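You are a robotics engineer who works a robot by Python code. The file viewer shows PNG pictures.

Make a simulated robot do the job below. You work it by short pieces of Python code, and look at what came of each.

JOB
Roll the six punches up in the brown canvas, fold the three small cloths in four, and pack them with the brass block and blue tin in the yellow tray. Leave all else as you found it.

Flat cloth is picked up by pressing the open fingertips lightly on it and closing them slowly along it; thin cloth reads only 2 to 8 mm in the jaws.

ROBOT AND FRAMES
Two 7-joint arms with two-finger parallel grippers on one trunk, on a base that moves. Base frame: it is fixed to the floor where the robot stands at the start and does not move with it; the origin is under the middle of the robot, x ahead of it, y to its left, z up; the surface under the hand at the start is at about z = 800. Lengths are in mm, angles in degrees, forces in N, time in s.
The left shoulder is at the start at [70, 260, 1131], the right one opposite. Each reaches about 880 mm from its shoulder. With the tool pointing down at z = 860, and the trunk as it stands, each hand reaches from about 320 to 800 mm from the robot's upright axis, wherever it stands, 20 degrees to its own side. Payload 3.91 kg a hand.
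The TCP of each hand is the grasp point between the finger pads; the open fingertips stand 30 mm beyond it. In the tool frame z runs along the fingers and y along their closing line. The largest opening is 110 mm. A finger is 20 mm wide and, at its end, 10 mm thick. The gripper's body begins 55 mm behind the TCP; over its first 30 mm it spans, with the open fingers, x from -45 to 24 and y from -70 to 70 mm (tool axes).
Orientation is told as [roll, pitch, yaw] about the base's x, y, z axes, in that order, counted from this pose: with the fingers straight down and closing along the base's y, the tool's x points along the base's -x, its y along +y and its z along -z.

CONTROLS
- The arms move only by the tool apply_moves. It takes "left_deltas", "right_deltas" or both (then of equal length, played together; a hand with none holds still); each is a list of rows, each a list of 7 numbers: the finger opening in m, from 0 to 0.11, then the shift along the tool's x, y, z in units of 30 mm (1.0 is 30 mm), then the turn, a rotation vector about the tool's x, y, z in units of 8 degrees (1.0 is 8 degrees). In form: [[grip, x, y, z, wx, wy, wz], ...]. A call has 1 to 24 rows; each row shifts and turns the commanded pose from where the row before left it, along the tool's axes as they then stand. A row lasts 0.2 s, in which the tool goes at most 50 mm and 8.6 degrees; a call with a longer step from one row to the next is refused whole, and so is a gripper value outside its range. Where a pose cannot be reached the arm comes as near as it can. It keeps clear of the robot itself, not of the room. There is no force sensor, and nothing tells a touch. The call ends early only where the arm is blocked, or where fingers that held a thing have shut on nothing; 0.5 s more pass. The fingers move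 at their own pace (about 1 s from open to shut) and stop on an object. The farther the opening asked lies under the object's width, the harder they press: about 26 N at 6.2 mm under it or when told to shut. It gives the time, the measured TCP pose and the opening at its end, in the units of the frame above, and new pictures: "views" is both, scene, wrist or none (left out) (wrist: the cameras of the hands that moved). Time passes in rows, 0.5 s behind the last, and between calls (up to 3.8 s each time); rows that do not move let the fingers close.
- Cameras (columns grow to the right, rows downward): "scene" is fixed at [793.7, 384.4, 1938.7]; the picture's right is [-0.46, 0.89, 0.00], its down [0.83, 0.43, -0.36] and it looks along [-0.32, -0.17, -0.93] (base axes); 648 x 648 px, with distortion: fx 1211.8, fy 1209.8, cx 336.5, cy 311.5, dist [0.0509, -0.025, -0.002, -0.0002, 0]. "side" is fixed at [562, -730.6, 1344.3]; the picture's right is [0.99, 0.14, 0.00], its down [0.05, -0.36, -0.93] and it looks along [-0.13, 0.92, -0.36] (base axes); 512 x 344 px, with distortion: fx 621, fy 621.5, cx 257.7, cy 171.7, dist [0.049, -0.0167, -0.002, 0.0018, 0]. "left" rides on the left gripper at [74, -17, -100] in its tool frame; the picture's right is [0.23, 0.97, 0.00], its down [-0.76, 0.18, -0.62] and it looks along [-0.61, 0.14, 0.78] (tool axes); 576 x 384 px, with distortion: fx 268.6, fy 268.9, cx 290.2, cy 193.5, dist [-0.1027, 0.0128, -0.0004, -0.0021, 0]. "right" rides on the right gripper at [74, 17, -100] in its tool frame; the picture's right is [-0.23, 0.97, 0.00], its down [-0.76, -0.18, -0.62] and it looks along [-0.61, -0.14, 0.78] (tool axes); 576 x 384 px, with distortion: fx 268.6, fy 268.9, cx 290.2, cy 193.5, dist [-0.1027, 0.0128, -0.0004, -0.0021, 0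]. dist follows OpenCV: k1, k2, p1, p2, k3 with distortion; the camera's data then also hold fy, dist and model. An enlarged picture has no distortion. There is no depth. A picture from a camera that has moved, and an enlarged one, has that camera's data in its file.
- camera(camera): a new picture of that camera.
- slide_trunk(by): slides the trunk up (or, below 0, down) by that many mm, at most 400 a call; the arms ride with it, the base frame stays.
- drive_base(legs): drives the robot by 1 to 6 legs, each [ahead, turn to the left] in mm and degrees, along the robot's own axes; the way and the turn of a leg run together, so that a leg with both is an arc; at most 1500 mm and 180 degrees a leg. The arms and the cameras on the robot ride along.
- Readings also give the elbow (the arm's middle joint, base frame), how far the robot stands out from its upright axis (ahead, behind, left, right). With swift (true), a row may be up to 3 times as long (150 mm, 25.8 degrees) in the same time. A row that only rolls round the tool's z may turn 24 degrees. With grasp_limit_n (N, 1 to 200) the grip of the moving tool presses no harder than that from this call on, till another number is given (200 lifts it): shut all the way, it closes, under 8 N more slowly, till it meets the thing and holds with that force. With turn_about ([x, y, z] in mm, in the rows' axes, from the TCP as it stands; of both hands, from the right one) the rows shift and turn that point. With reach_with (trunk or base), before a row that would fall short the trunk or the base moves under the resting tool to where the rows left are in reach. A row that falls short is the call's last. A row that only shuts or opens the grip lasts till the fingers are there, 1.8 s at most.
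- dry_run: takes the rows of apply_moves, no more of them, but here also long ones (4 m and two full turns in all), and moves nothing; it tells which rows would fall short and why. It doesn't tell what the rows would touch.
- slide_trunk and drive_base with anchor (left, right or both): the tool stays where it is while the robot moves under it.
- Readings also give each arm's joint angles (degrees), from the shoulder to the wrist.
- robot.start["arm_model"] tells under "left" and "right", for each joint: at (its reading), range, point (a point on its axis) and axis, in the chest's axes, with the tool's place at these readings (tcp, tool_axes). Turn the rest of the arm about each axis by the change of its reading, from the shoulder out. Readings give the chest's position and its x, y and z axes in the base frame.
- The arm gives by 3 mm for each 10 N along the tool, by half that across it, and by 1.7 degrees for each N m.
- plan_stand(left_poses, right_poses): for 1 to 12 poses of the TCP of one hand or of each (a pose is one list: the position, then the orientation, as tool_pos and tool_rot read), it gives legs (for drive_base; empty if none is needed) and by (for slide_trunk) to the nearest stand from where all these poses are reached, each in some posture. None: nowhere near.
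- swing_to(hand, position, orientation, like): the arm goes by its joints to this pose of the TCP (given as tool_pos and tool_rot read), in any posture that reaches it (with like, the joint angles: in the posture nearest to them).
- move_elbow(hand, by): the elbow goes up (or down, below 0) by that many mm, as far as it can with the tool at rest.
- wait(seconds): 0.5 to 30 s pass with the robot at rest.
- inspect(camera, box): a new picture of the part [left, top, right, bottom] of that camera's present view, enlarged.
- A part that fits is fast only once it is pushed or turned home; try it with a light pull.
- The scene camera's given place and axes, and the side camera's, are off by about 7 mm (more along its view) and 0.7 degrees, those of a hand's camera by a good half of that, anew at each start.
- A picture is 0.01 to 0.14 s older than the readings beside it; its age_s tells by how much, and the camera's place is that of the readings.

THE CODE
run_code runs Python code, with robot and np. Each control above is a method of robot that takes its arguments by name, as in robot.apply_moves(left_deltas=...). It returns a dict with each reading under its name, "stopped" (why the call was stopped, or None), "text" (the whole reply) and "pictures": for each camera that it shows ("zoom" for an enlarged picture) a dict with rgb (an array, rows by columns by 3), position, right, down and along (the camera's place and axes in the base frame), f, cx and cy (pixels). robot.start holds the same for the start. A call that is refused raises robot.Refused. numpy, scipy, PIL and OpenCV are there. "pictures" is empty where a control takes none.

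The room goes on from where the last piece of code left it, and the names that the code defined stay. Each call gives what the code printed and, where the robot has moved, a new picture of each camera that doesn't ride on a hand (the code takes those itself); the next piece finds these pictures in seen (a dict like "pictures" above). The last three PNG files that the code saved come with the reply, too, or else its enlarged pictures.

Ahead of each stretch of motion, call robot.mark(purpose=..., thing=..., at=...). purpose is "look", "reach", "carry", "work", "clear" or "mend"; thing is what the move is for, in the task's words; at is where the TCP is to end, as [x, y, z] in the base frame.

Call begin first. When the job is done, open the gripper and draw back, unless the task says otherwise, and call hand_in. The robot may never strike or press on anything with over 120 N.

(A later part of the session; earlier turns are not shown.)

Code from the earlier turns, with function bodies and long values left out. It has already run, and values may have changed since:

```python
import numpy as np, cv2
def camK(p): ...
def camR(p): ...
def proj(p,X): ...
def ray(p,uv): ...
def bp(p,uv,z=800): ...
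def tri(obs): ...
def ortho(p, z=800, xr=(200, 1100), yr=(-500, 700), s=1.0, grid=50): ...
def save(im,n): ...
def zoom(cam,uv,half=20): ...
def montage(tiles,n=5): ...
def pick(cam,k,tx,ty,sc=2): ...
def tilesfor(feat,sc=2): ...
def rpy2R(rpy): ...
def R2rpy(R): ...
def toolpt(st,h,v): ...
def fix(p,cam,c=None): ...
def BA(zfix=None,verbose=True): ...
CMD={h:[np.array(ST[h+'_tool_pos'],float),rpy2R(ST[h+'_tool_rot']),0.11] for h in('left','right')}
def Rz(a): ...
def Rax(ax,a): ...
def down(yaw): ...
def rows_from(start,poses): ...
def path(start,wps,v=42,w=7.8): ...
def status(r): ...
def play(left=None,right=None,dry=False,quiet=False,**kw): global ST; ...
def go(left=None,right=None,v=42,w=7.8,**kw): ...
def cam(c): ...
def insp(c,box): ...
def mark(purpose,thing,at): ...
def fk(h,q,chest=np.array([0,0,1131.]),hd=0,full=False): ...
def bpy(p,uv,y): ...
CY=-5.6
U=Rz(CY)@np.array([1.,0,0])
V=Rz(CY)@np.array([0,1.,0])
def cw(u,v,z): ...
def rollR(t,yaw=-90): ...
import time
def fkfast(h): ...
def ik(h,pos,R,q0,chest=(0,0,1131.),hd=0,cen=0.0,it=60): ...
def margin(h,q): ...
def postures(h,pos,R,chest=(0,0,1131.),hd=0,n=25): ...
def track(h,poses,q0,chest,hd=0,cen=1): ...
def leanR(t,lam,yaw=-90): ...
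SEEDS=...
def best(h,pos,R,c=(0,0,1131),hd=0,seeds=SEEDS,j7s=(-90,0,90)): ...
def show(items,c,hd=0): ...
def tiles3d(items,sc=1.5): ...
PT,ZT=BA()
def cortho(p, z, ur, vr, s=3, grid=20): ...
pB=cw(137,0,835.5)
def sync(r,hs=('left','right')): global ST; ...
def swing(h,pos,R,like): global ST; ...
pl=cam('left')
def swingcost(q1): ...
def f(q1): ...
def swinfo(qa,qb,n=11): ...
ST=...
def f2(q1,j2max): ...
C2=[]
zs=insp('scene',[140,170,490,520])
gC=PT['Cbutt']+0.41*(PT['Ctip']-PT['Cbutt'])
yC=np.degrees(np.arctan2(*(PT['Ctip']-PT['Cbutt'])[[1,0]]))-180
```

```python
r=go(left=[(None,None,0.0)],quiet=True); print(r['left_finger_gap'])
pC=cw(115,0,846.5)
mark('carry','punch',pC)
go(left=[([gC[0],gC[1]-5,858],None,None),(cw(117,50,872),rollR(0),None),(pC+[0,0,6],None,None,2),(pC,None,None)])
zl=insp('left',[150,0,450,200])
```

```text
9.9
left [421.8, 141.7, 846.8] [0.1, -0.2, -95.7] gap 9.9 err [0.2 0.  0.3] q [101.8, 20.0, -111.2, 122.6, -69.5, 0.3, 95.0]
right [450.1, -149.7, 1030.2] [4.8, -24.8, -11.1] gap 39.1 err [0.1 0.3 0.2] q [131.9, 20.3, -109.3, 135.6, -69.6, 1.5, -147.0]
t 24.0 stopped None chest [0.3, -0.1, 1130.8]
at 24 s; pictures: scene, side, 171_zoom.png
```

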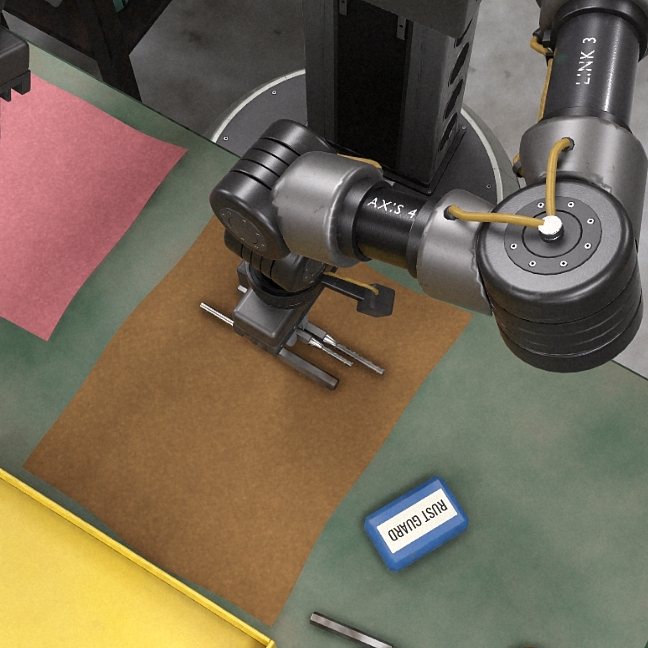

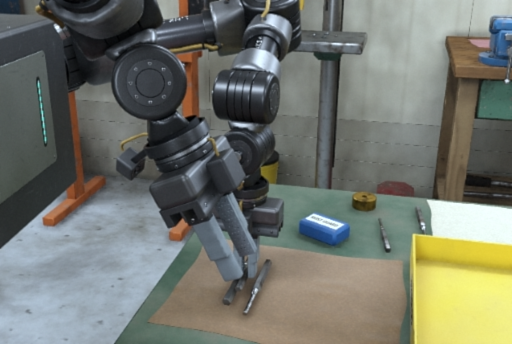

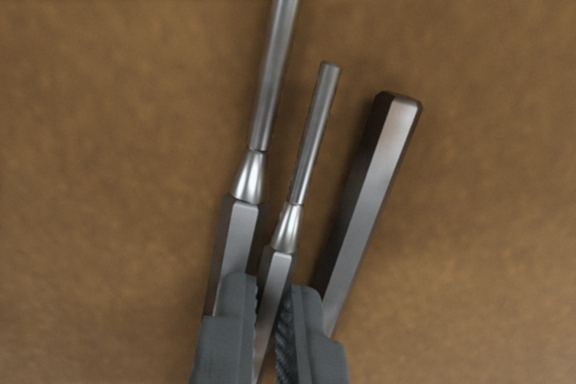

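```python
gD=np.array([653.3,339.0]); yD=-85.5
Lw=[(pC+[5,5,30],None,None),([560,270,900],down(yD),0.026),([*gD,872],None,None),([*gD,838],None,None),([*gD,833],None,None)]
r=go(left=Lw,dry=True)
mark('clear','punch',pC+[0,0,30])
go(left=[(None,None,0.018)],quiet=True)
mark('reach','punch',[*gD,833])
go(left=Lw[:3])
pl=cam('left'); save(cv2.resize(pl['rgb'],None,fx=2,fy=2,interpolation=cv2.INTER_CUBIC),'l'); save(ortho(pl,805.5,(580,800),(250,520),4,10),'o')
```

```text
every row is in reach
left [653.8, 339.7, 872.4] [-0.4, 0.0, -85.3] gap 24.8 err [0.5 0.7 0.4] q [103.8, 23.2, -128.4, 59.4, -67.5, 27.5, 42.0]
right [450.2, -149.7, 1030.2] [4.8, -24.9, -11.1] gap 39.1 err [0.2 0.3 0.2] q [131.9, 20.3, -109.3, 135.6, -69.6, 1.6, -147.0]
t 27.0 stopped None chest [0.3, -0.1, 1130.6]
at 27 s; pictures: scene, side, l.png, o.png
```

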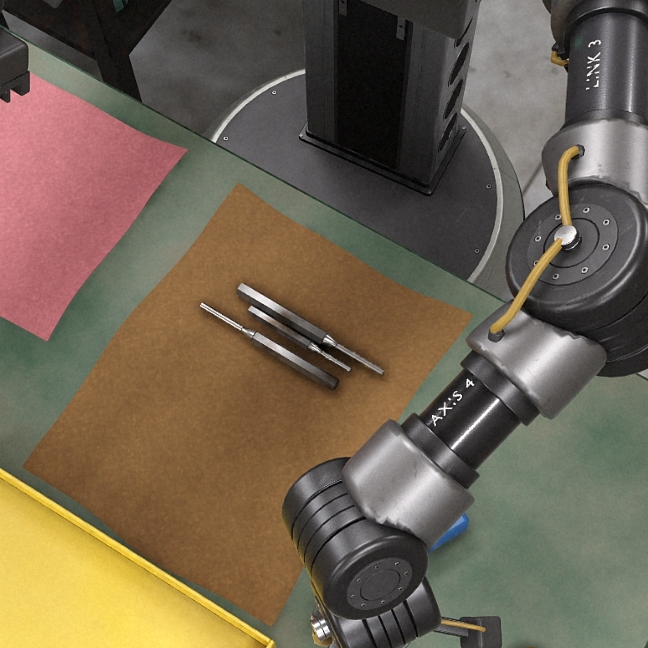

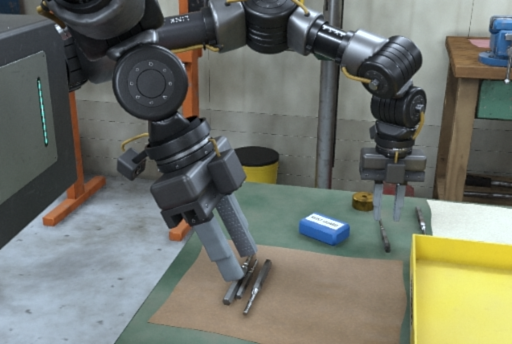

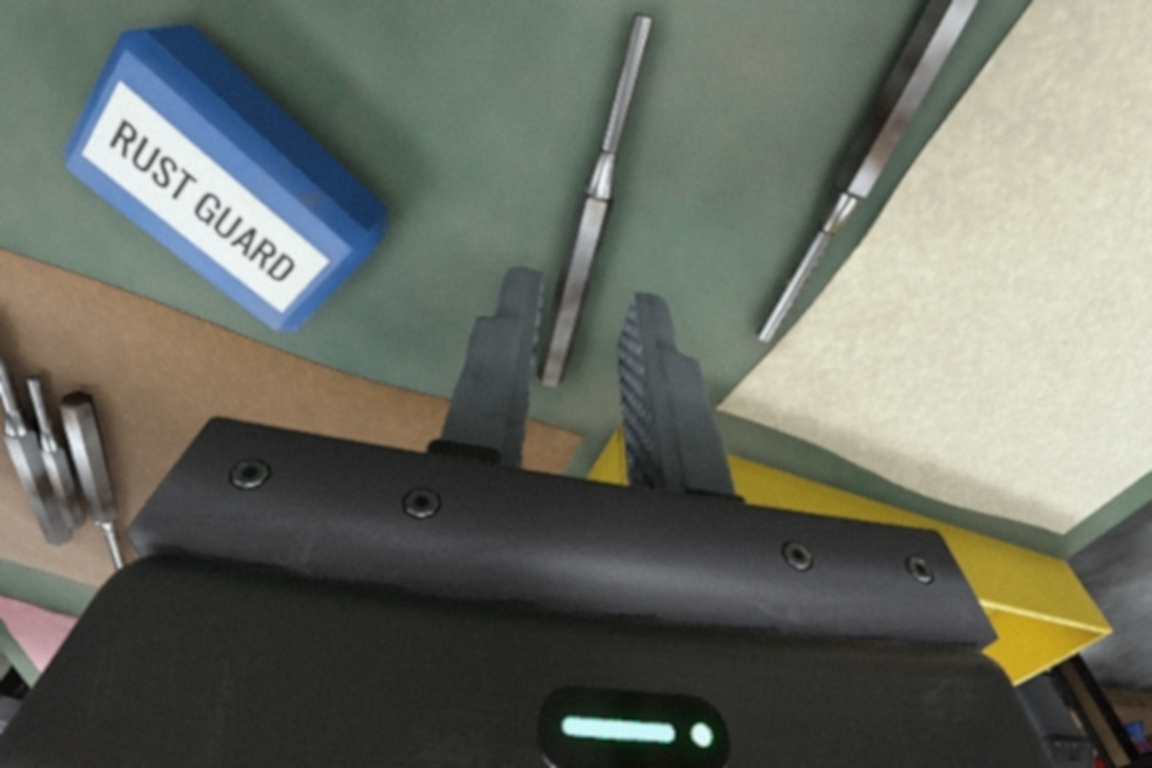

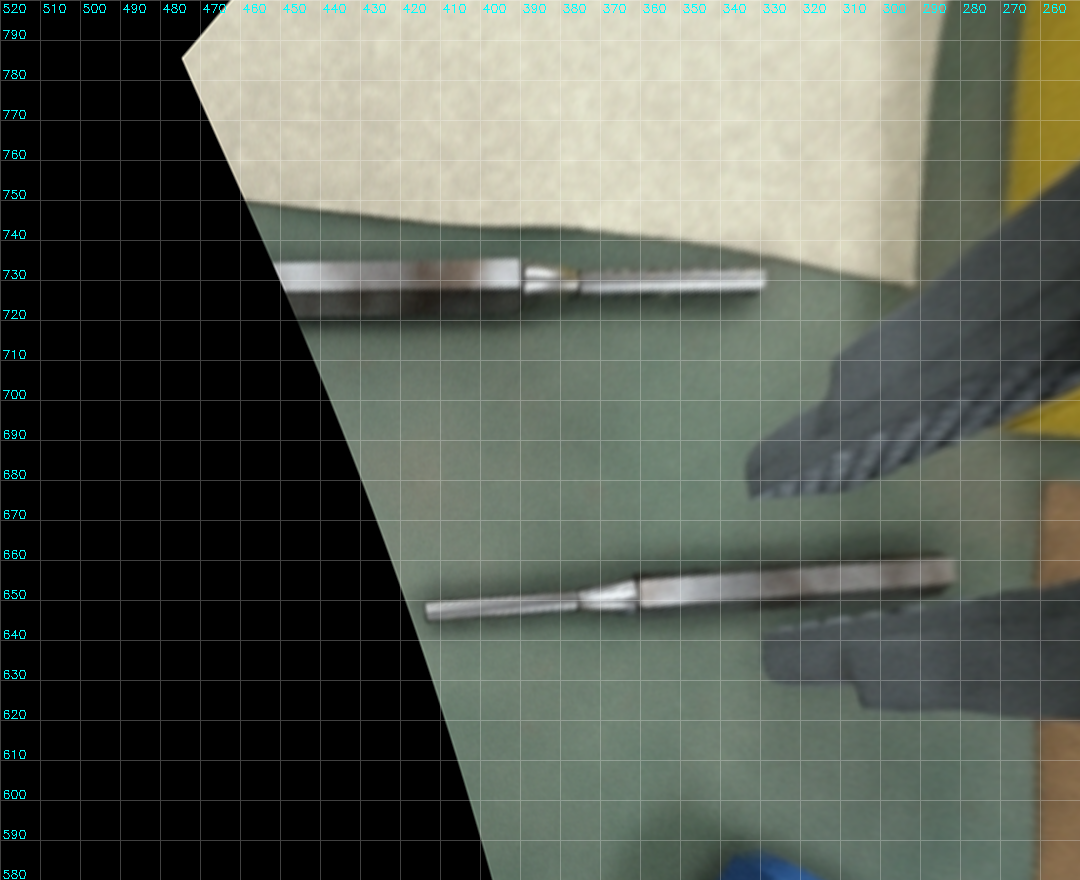

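```python
plD=pl
gD=np.array([652.5,338.0])
mark('reach','punch',[*gD,832.5])
go(left=[([*gD,840],None,None),([*gD,832.7],None,None,2)],quiet=True)
r=go(left=[(None,None,0.0)])
pD=cw(125,0,845.5)
mark('carry','punch',pD)
go(left=[([gD[0]-3,gD[1]-3,868],None,None),([540,220,895],rollR(0),None),(pD+[3,3,12],None,None),(pD,None,None,2)])
zl=insp('left',[150,0,450,200])
```

```text
left [652.9, 339.0, 832.4] [-0.2, 0.1, -85.3] gap 10.9 err [ 0.4  1.  -0.3] q [98.6, 23.5, -125.3, 57.5, -66.7, 23.4, 41.1]
right [450.0, -149.6, 1030.2] [4.8, -24.8, -11.1] gap 39.1 err [0.  0.4 0.2] q [131.8, 20.3, -109.4, 135.6, -69.6, 1.4, -147.0]
t 28.9 stopped None chest [0.2, 0.1, 1131.4]
left [431.5, 140.5, 845.8] [-0.1, 0.1, -95.3] gap 10.9 err [-0.  -0.2  0.3] q [102.6, 19.3, -112.8, 120.2, -68.1, 1.3, 93.4]
right [450.1, -149.7, 1030.2] [4.8, -24.8, -11.1] gap 39.1 err [0.1 0.3 0.2] q [131.8, 20.3, -109.3, 135.6, -69.6, 1.5, -147.0]
t 31.7 stopped None chest [0.3, -0.0, 1131.0]
at 32 s; pictures: scene, side, 181_zoom.png
```

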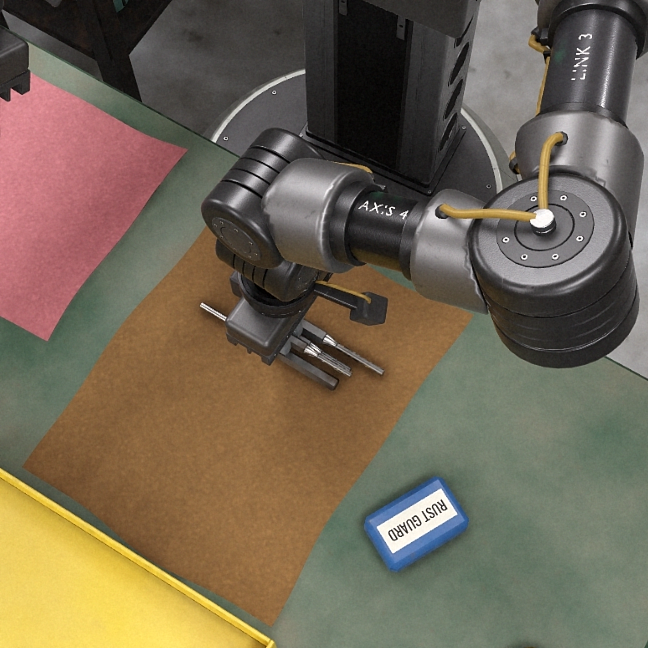

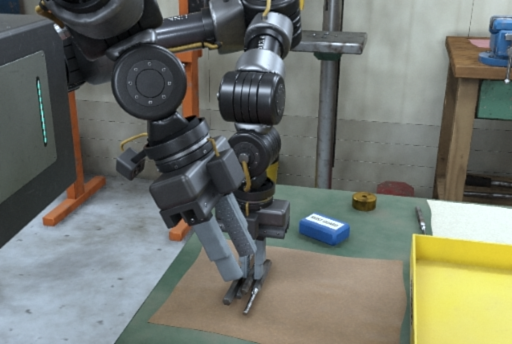

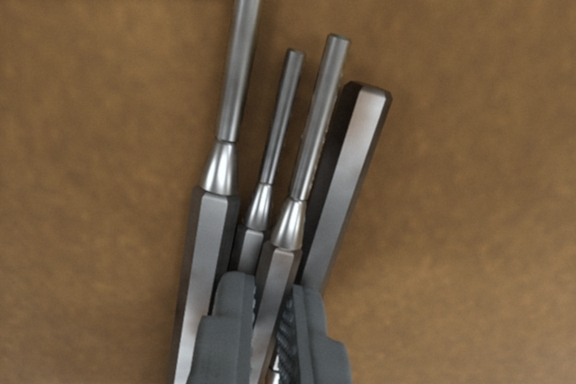

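```python
zf=insp('right',[265,170,365,236])
save(ortho(zf,806,(860,1000),(-340,-120),5,10),'o')
for c,hd in[((190,20,1131),10),((190,20,1080),10),((170,30,1080),15),((200,20,1080),8),((170,30,1050),15)]:
    print(c,hd)
    for nm,h,pos,R in[('E','left',[728.5,421,834],down(-91)),('F0','right',[927,-245,833],down(-92)),('F15','right',[920,-245,833],Rax([0,1,0],-15)@down(-92))]:
        m,q,el=best(h,pos,R,c,hd,seeds=SEEDS+[[82,18,-60,20,-40,-40],[90,10,-120,30,-60,20]]); print('   ',nm,round(m),q.round(),el.round())
```

```text
(190, 20, 1131) 10
    E 20 [ 102.   29. -124.   80.  -64.   15.   41.] [ 521.  503. 1188.]
    F0 9 [  97.   19. -138.   42.  -61.   38. -138.] [ 681. -265. 1155.]
    F15 26 [  98.   35. -120.   69.  -58.    4. -131.] [ 658. -359. 1163.]
(190, 20, 1080) 10
    E 17 [ 108.   29. -124.   82.  -67.   19.   41.] [ 513.  502. 1172.]
    F0 6 [ 103.   19. -141.   45.  -63.   41. -138.] [ 676. -267. 1141.]
    F15 22 [ 105.   35. -121.   71.  -62.    8. -130.] [ 652. -360. 1147.]
(170, 30, 1080) 15
    E 17 [ 106.   16. -125.   68.  -67.   25.   36.] [ 498.  471. 1164.]
    F0 4 [ 104.   26. -143.   45.  -63.   41. -140.] [ 676. -259. 1141.]
    F15 22 [ 105.   42. -122.   71.  -62.    7. -133.] [ 648. -354. 1143.]
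(200, 20, 1080) 8
    E 16 [ 109.   33. -124.   88.  -68.   17.   44.] [ 521.  517. 1173.]
    F0 8 [ 103.   18. -139.   45.  -64.   40. -139.] [ 678. -271. 1140.]
    F15 23 [ 105.   33. -121.   72.  -61.    8. -129.] [ 654. -362. 1148.]
(170, 30, 1050) 15
    E 16 [ 109.   16. -126.   68.  -68.   28.   36.] [ 494.  468. 1154.]
    F0 1 [ 108.   25. -146.   46.  -63.   44. -140.] [ 672. -256. 1132.]
    F15 20 [ 109.   42. -123.   71.  -64.   10. -132.] [ 644. -353. 1133.]
at 32 s; pictures: o.png
```

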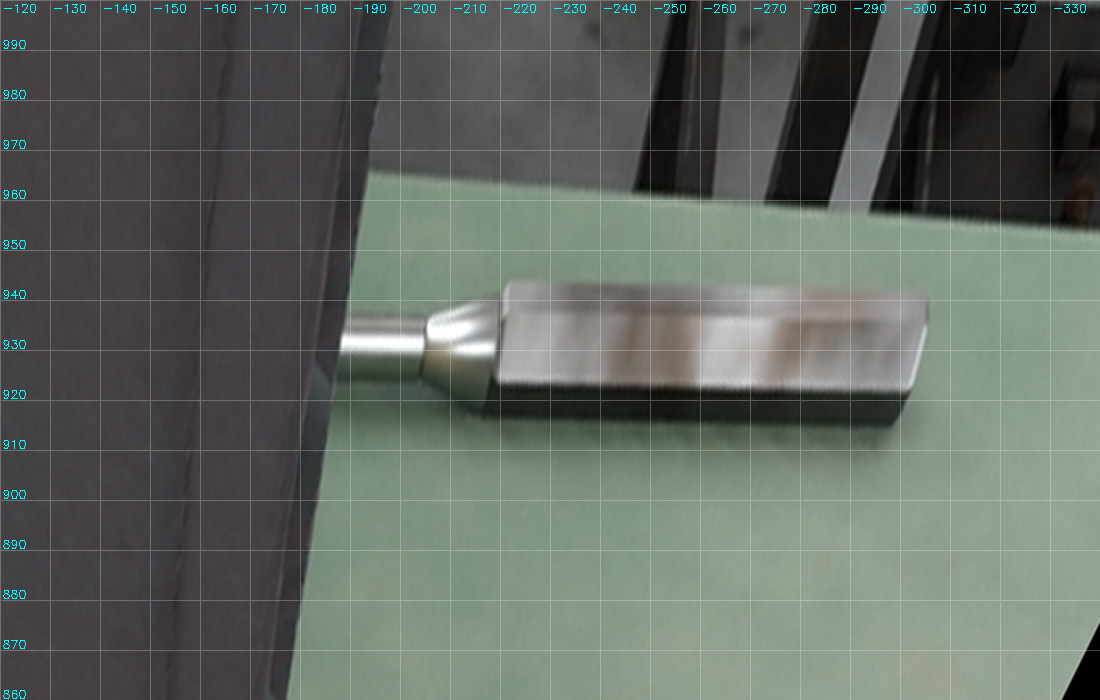

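```python
mark('clear','punch',[560,270,920])
go(left=[(None,None,0.019)],quiet=True)
go(left=[(pD+[4,4,30],None,None),([560,270,920],down(-101),0.024)],quiet=True)
mark('reach','punches',[728.5,421,834])
t0=ST['time']
r=robot.drive_base(legs=[[100,20],[95,-10]]); print(r['text']); sync(r)
```

```text
time: 37.5
left_tool_pos: [694.5, 403.9, 921.3]
left_tool_rot: [0.0, 0.1, -91.4]
left_finger_gap: 24.8
left_joint angles: [112.3, 30.4, -119.2, 94.5, -71.3, 17.7, 50.8]
left_elbow: [502.0, 530.0, 1246.0]
right_tool_pos: [657.6, -29.3, 1031.1]
right_tool_rot: [4.8, -25.0, -1.3]
right_finger_gap: 39.1
right_joint angles: [131.7, 20.4, -109.3, 135.6, -69.7, 1.4, -147.0]
right_elbow: [597.0, -258.0, 1367.0]
trunk travel left (down, up): [-641.0, 299.0]
robot x, y, heading: [192.2, 43.4, 9.6]
stands out: [620.0, 280.0, 510.0, 440.0]
chest position: [188.3, 41.9, 1131.4]
chest axes: [[0.9854, 0.1705, 0.002], [-0.1705, 0.9854, -0.0005], [-0.002, 0.0002, 1.0]]
at 37 s; pictures: scene, side
```

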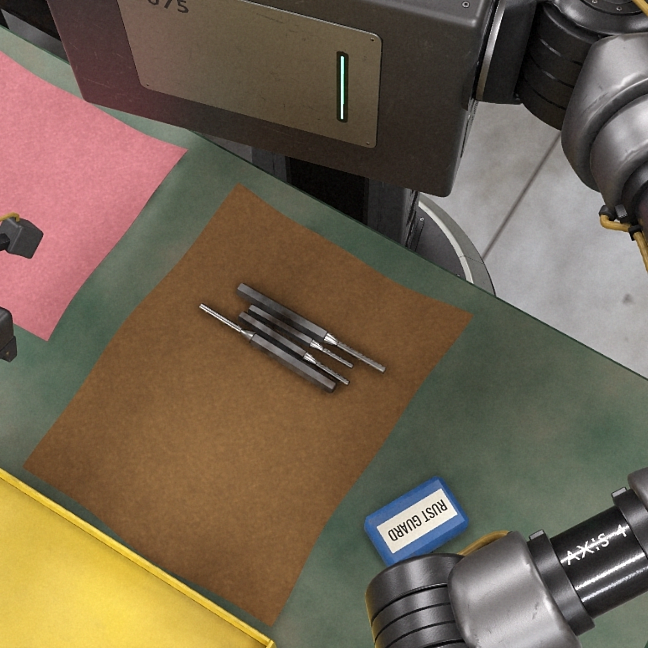

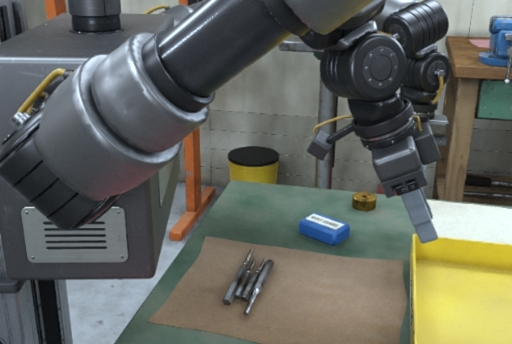

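```python
RF=Rax([0,1,0],-4)@down(-91)
Lw=[([728.5,421,880],down(-89.3),0.024,4)]
Rw=[([850,-200,950],Rax([0,1,0],-10)@down(-70),0.03),([925,-244,885],RF,0.028)]
r=go(left=Lw+[([728.5,421,834],None,None)],right=Rw+[([927.5,-244,833],None,None)],dry=True)
if 'every row' in r['text']:
    mark('reach','punches',[927.5,-244,833])
    go(left=Lw,right=Rw)
    pl=cam('left');pr=cam('right')
    save(np.hstack([ortho(pl,807,(680,780),(360,510),4,10),ortho(pr,806,(880,980),(-315,-150),4,10)]),'o')
    save(cv2.resize(pl['rgb'],None,fx=2,fy=2,interpolation=cv2.INTER_CUBIC),'l');save(cv2.resize(pr['rgb'],None,fx=2,fy=2,interpolation=cv2.INTER_CUBIC),'r')
```

```text
every row is in reach
left [729.9, 420.4, 879.0] [0.1, 0.2, -89.5] gap 24.8 err [ 1.4 -0.6 -1. ] q [106.7, 27.6, -121.4, 83.2, -68.4, 17.1, 45.5]
right [926.4, -244.7, 883.4] [3.6, 0.0, -91.0] gap 27.2 err [ 1.4 -0.7 -1.6] q [102.3, 25.7, -128.4, 48.1, -68.4, 27.9, -144.0]
t 41.1 stopped None chest [190.4, 41.6, 1131.5]
at 41 s; pictures: scene, side, o.png, l.png, r.png
```

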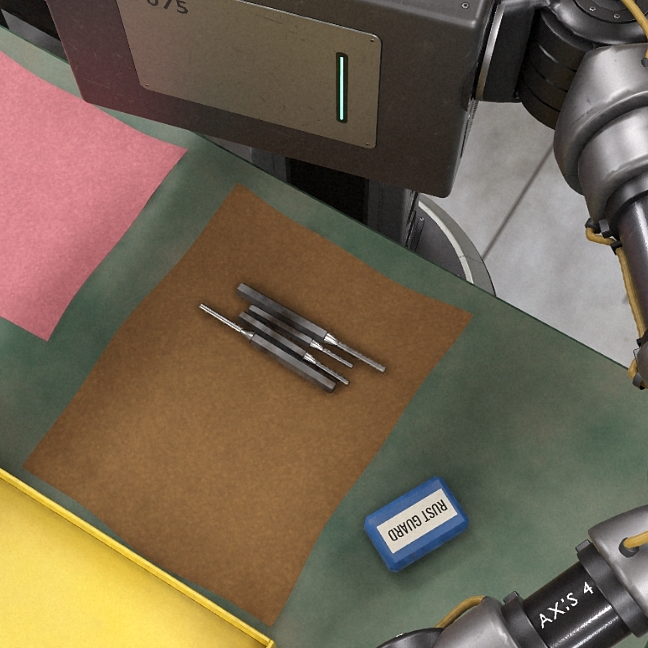

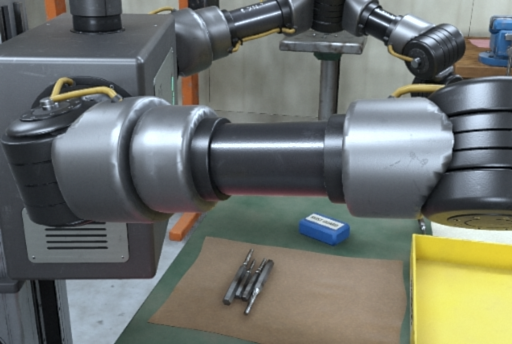

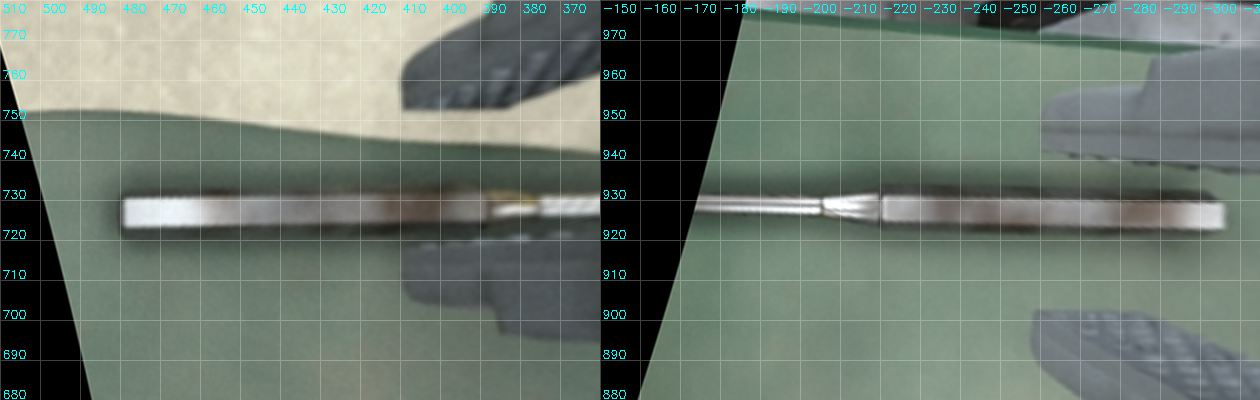

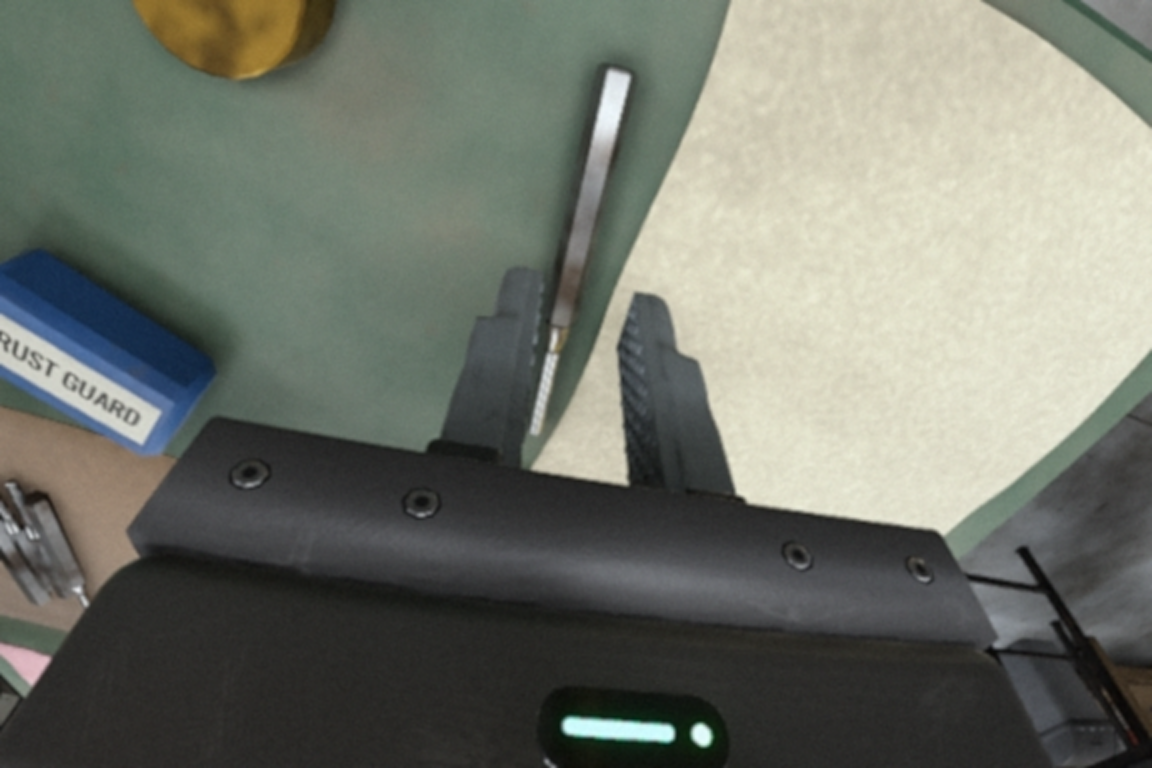

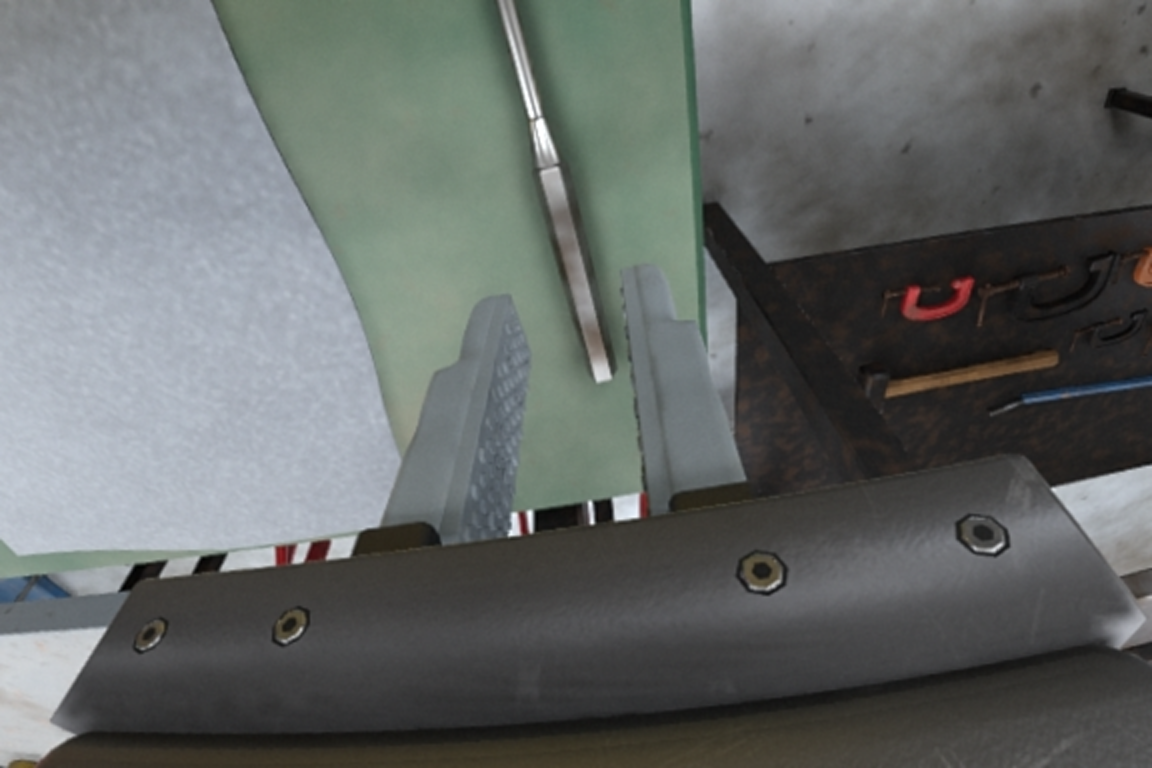

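```python
sync(ST)
gE=np.array([727.5,417.5]); gF=np.array([926.0,-245.5])
mark('reach','punches',[*gF,833.3])
go(left=[([*gE,842],down(-89.2),0.021),([*gE,833.8],None,None,2)],right=[([gF[0]-0.5,gF[1],842],RF,0.024),([*gF,833.3],None,None,2)])
r=go(left=[(None,None,0.0)],right=[(None,None,0.0)])
print(r['left_finger_gap'],r['right_finger_gap'])
```

```text
left [727.8, 417.9, 833.8] [-0.4, 0.0, -89.0] gap 20.7 err [0.3 0.4 0. ] q [101.6, 27.3, -121.5, 81.8, -65.6, 14.0, 45.8]
right [926.4, -245.1, 833.3] [4.1, 0.3, -91.0] gap 24.1 err [0.4 0.4 0. ] q [97.2, 26.2, -127.4, 47.9, -63.7, 25.0, -142.5]
t 42.3 stopped None chest [190.4, 41.6, 1131.5]
left [727.9, 418.0, 833.7] [-0.4, 0.0, -89.0] gap 11.9 err [ 0.4  0.5 -0.1] q [101.6, 27.3, -121.5, 81.9, -65.7, 14.0, 45.9]
right [926.4, -245.1, 833.1] [4.1, 0.2, -91.0] gap 10.9 err [ 0.4  0.4 -0.2] q [97.2, 26.2, -127.4, 47.9, -63.7, 25.0, -142.5]
t 43.2 stopped None chest [190.7, 41.6, 1131.5]
11.9 10.9
at 43 s; pictures: scene, side
```

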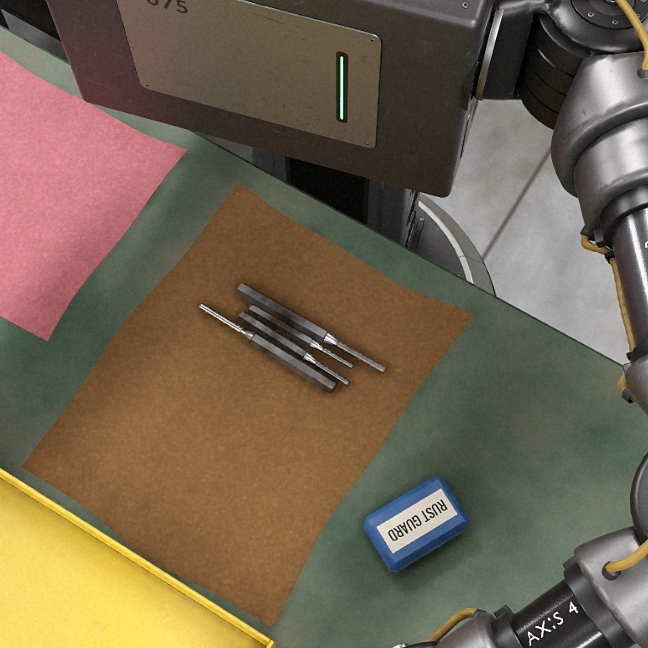

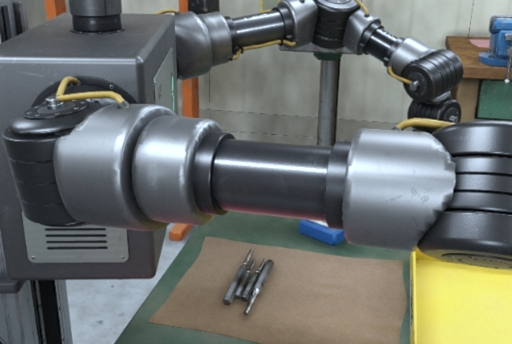

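```python
t0=time.time();RES=[]
seqL=[(cw(120,0,850),rollR(0)),(cw(33,85,830),rollR(0)),(cw(80,85,880),rollR(20)),(cw(150,85,848),rollR(45))]
seqR=[(cw(120,0,850),rollR(0)),(cw(80,-60,880),rollR(0,-180)),(cw(33,-85,830),rollR(0,-270)),(cw(80,-85,880),rollR(20,-270)),(cw(150,-85,848),rollR(45,-270))]
for bx in(-20,20,50):
 for by in(0,30,60):
  for cz in(1131,1200,1260):
    c=(bx,by,cz);hd=0
    mL=track('left',seqL,[100,17,-120,115,-60,0,90],c)[0].min()
    mR=track('right',seqR,[100,-15,-110,85,-60,0,-75],c)[0].min()
    pc_=cw(125,0,843); lam=12
    q,e,el=ik('left',pc_,leanR(0,lam),[100,17,-120,115,-60,0,90],c,hd,cen=1)
    m1=track('left',[(pc_+U*30*np.sin(np.radians(t)),leanR(t,lam)) for t in np.linspace(0,-45,6)],q,c)[0].min()
    m2=track('left',[(pc_+U*30*np.sin(np.radians(t)),leanR(t,lam)) for t in np.linspace(0,50,6)],q,c)[0].min()
    RES.append((round(min(mL,mR,m1,m2)),c,[round(a) for a in(mL,mR,m1,m2)]))
for r in sorted(RES,reverse=True)[:14]: print(r)
```

```text
(3, (20, 60, 1260), [3, 6, 17, 6])
(1, (50, 60, 1260), [11, 5, 1, 15])
(1, (50, 30, 1260), [11, 1, 1, 15])
(1, (20, 30, 1260), [4, 1, 3, 6])
(1, (20, 30, 1200), [6, 2, 1, 11])
(1, (20, 0, 1200), [6, 1, 4, 10])
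(-1, (50, 0, 1260), [10, -1, 10, 14])
(-1, (20, 0, 1260), [4, -1, 14, 6])
(-3, (-20, 60, 1131), [-3, 8, 1, 4])
(-3, (-20, 30, 1131), [-3, 3, 1, 2])
(-4, (-20, 0, 1131), [-4, 1, 1, 1])
(-6, (-20, 30, 1200), [-6, 1, 11, -3])
(-6, (-20, 0, 1200), [-6, -6, 10, -3])
(-7, (-20, 60, 1200), [-7, 3, 1, -3])
at 43 s; pictures: none, as the robot has not moved
```

```python
mark('carry','punches',cw(115,0,850))
r=robot.slide_trunk(by=115); sync(r); status(r)
pl=cam('left'); pr=cam('right')
save(np.hstack([pl['rgb'],pr['rgb']]),'lr')
```

```text
left [728.5, 417.6, 947.3] [-0.4, 0.0, -89.0] gap 11.9 err [0. 0. 0.] q [101.7, 27.0, -122.2, 81.9, -64.9, 14.2, 46.2]
right [927.3, -244.8, 947.3] [4.0, 0.3, -91.0] gap 10.9 err [0. 0. 0.] q [97.2, 26.1, -128.1, 48.1, -63.0, 25.4, -142.0]
t 45.2 stopped None chest [191.6, 41.9, 1247.7]
at 45 s; pictures: scene, side, lr.png
```

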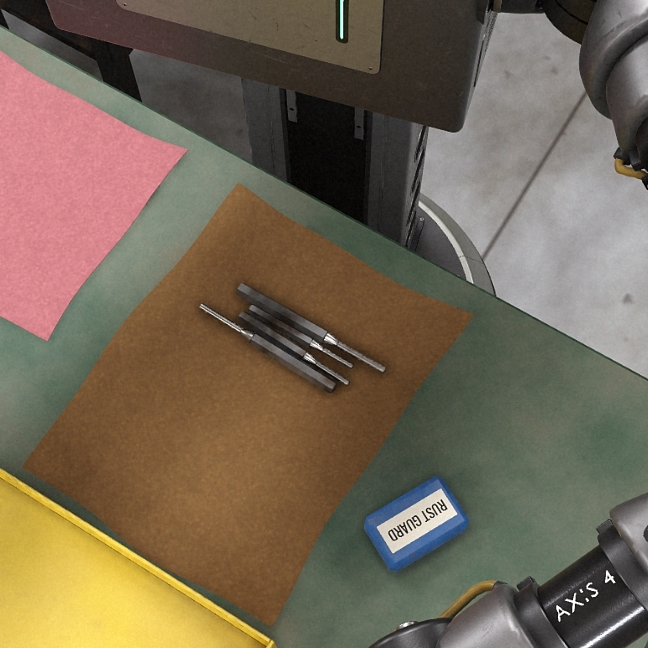

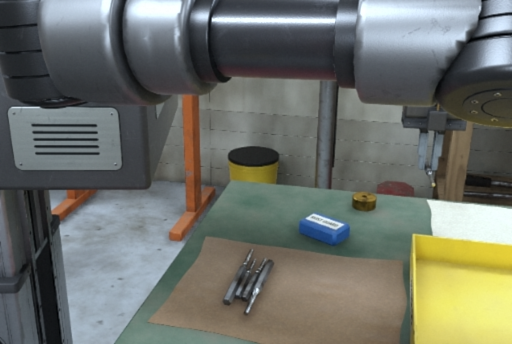

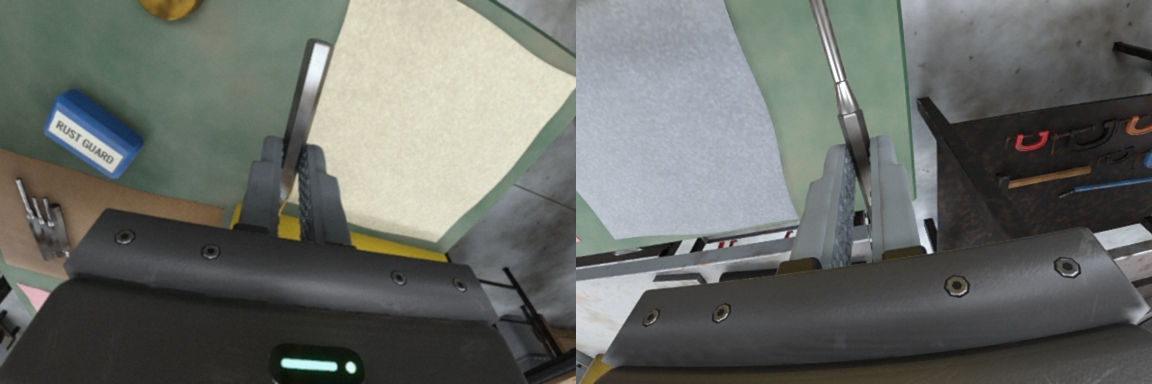

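```python
plW,prG=pl,pr
Rw=[([640,90,935],Rax([0,1,0],-4)@down(-86),None)]
r=go(right=Rw,dry=True)
if 'every row' in r['text']:
    go(right=Rw,quiet=True)
    r=robot.drive_base(legs=[[-45,-9.8],[-112,0]]); sync(r); status(r); print(r['robot x, y, heading'])
    zs=insp('scene',[190,250,400,460]); save(cortho(zs,809,(70,180),(-110,110),5,10),'o')
```

```text
every row is in reach
left [631.0, 315.9, 946.8] [-0.4, -0.3, -98.9] gap 11.9 err [0. 0. 0.] q [102.0, 27.3, -122.0, 82.3, -65.0, 14.3, 46.1]
right [487.9, 7.8, 931.9] [4.1, -0.5, -95.8] gap 10.9 err [0. 0. 0.] q [98.1, 1.5, -111.3, 105.5, -69.4, -1.5, -71.3]
t 50.5 stopped None chest [38.8, 37.0, 1245.0]
[37.2, 37.9, -0.1]
at 50 s; pictures: scene, side, o.png
```

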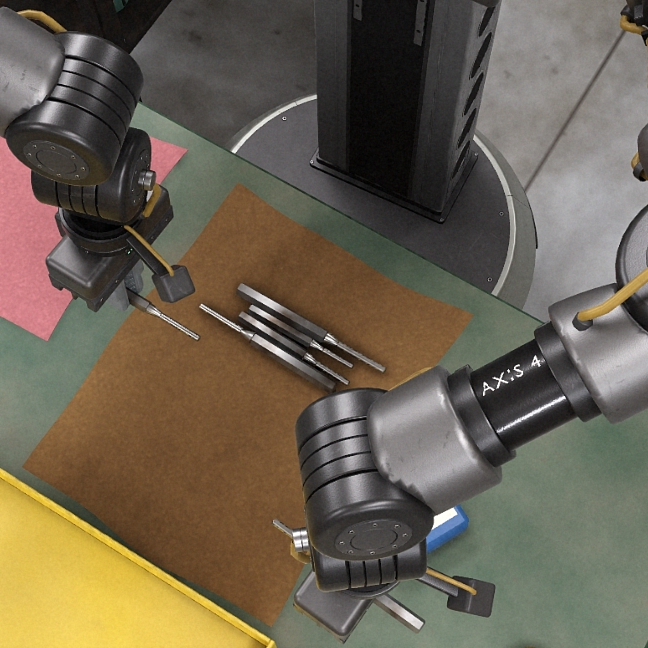

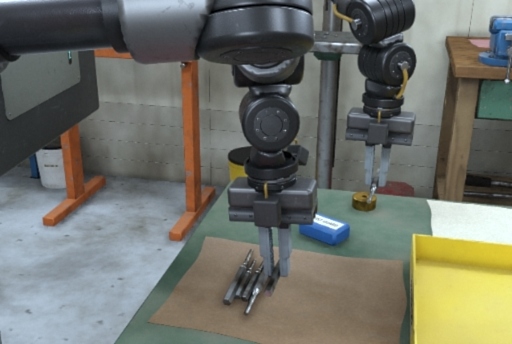

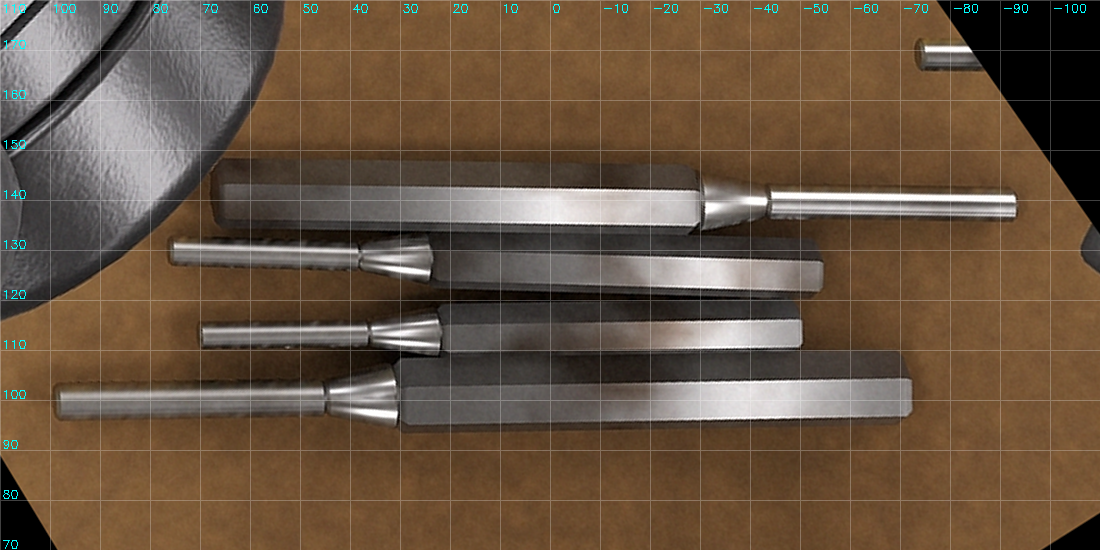

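```python
RFp=Rax(V,-4)@down(CY-90.5)
pF=cw(112.8,0,847.2)
Rw=[(pF+[3,-10,20],RFp,None),(pF,None,None,3)]
r=go(right=Rw,dry=True)
if 'every row' in r['text']:
    mark('carry','punch',pF)
    go(right=Rw)
    z=insp('right',[150,0,450,200])
```

```text
every row is in reach
left [628.5, 315.9, 948.8] [-0.2, -0.3, -98.9] gap 11.9 err [-2.5  0.   2. ] q [102.0, 27.3, -122.0, 82.3, -65.1, 14.3, 46.2]
right [417.2, 142.3, 848.3] [4.2, -0.1, -95.9] gap 10.9 err [-2.2  0.4  1.1] q [86.4, -20.8, -115.0, 87.5, -68.0, -6.2, -65.5]
t 52.5 stopped None chest [35.3, 37.0, 1245.1]
at 53 s; pictures: scene, side, 207_zoom.png
```

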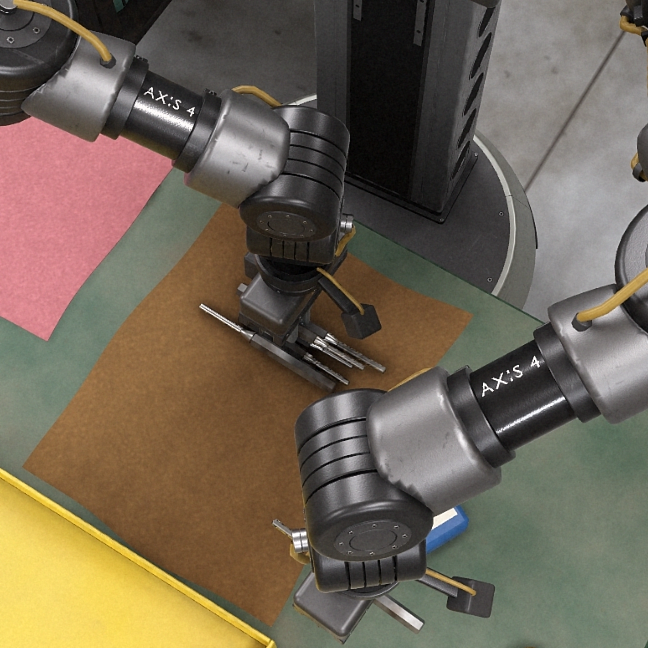

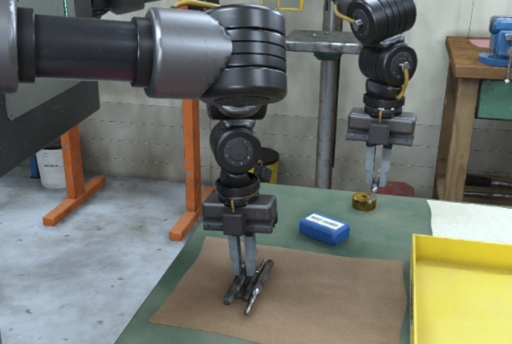

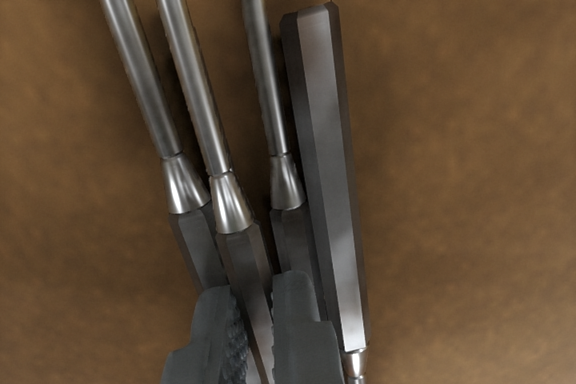

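```python
sync(ST)
mark('clear','punch',cw(60,-180,900))
go(right=[(None,None,0.018)],quiet=True)
pE=cw(128,0,851.5)
Rp=path(CMD['right'],[(CMD['right'][0]+[0,-2,30],None,None),(cw(90,-130,905),rollR(0,-150),0.03),(cw(60,-180,900),rollR(0,-215),0.04),(cw(50,-180,890),rollR(0,-270),0.042)],w=8.4)
Lp=[list(CMD['left'])]*6+path(CMD['left'],[(cw(170,60,900),rollR(0,-90.3),None,6),(pE+[0,0,14],None,None,4),(pE,None,None,3)])
print(len(Rp),len(Lp))
r=play(Lp,Rp,dry=True)
if 'every row' in r['text']:
    mark('carry','punch',pE)
    play(Lp,Rp)
    z=insp('left',[150,0,450,200])
```

```text
24 19
every row is in reach
left [434.8, 140.4, 851.3] [-0.3, -0.1, -96.0] gap 11.9 err [ 0.3 -0.  -0.2] q [88.0, 11.7, -117.2, 114.1, -65.1, -12.4, 94.0]
right [338.8, -31.5, 889.7] [-0.1, -0.3, 83.9] gap 42.8 err [-0.5 -0.4 -0.3] q [90.1, 0.4, -114.0, 131.6, -71.4, -15.9, 134.7]
t 58.4 stopped None chest [35.4, 36.8, 1245.8]
at 58 s; pictures: scene, side, 212_zoom.png
```

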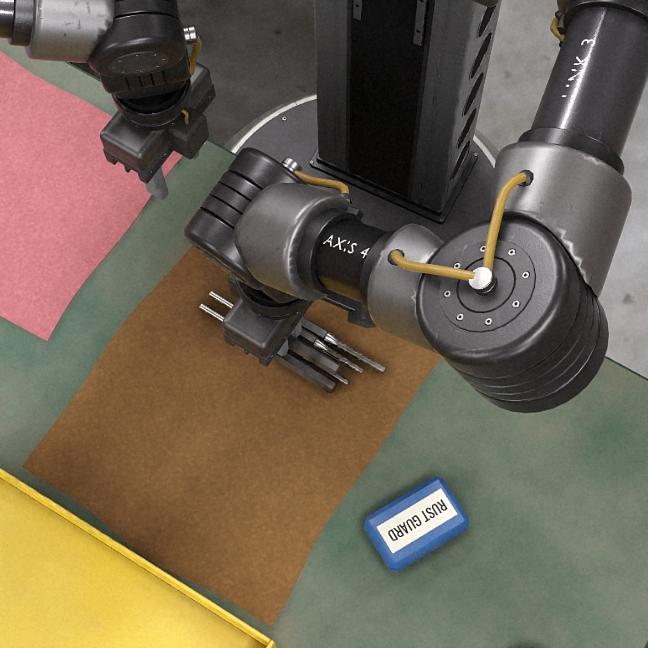

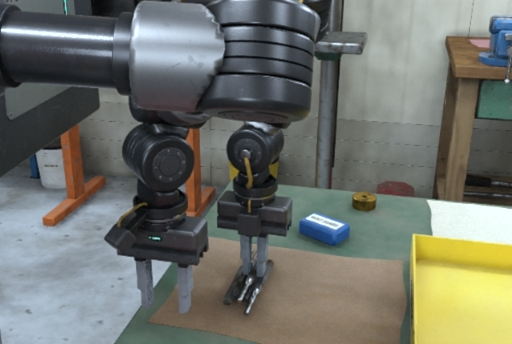

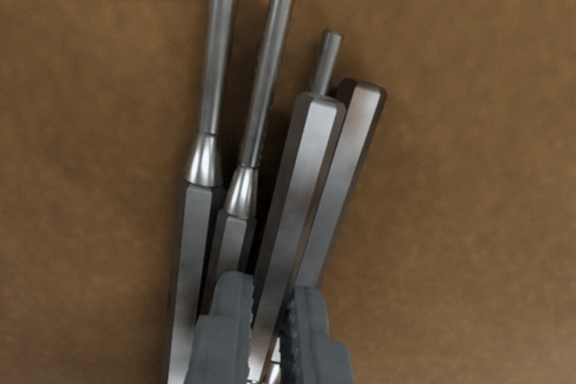

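```python
mark('clear','punch',pE+[0,0,25])
go(left=[(None,None,0.019)],quiet=True)
mark('reach','brown canvas',cw(35.5,85,831))
Lp=path(CMD['left'],[(pE+[0,2,22],None,None),(cw(70,75,875),rollR(0),0.04),(cw(35.5,85,845),None,0.04,2)])
Rp=[list(CMD['right'])]*2+path(CMD['right'],[(cw(35,-85,845),rollR(0,-270),0.04,4)])
r=play(Lp,Rp,dry=True)
if 'every row' in r['text']:
    play(Lp,Rp)
    pl=cam('left'); pr=cam('right')
    save(cv2.resize(np.hstack([pl['rgb'],pr['rgb']]),None,fx=1.3,fy=1.3),'lr')
    save(np.hstack([cortho(pl,802.3,(-20,160),(20,160),4,10),cortho(pr,802.3,(-20,160),(-160,-20),4,10)]),'o')
```

```text
every row is in reach
left [350.2, 233.4, 845.0] [-0.2, 0.0, -95.8] gap 39.8 err [-0.5 -0.6  0. ] q [85.9, 23.3, -123.2, 135.1, -66.4, -26.7, 101.4]
right [333.5, 64.6, 845.2] [0.0, -0.3, 84.1] gap 39.8 err [-0.1 -0.3  0.2] q [84.6, -13.2, -115.2, 113.0, -69.6, -14.2, 130.7]
t 61.3 stopped None chest [35.3, 35.9, 1243.3]
at 61 s; pictures: scene, side, lr.png, o.png
```

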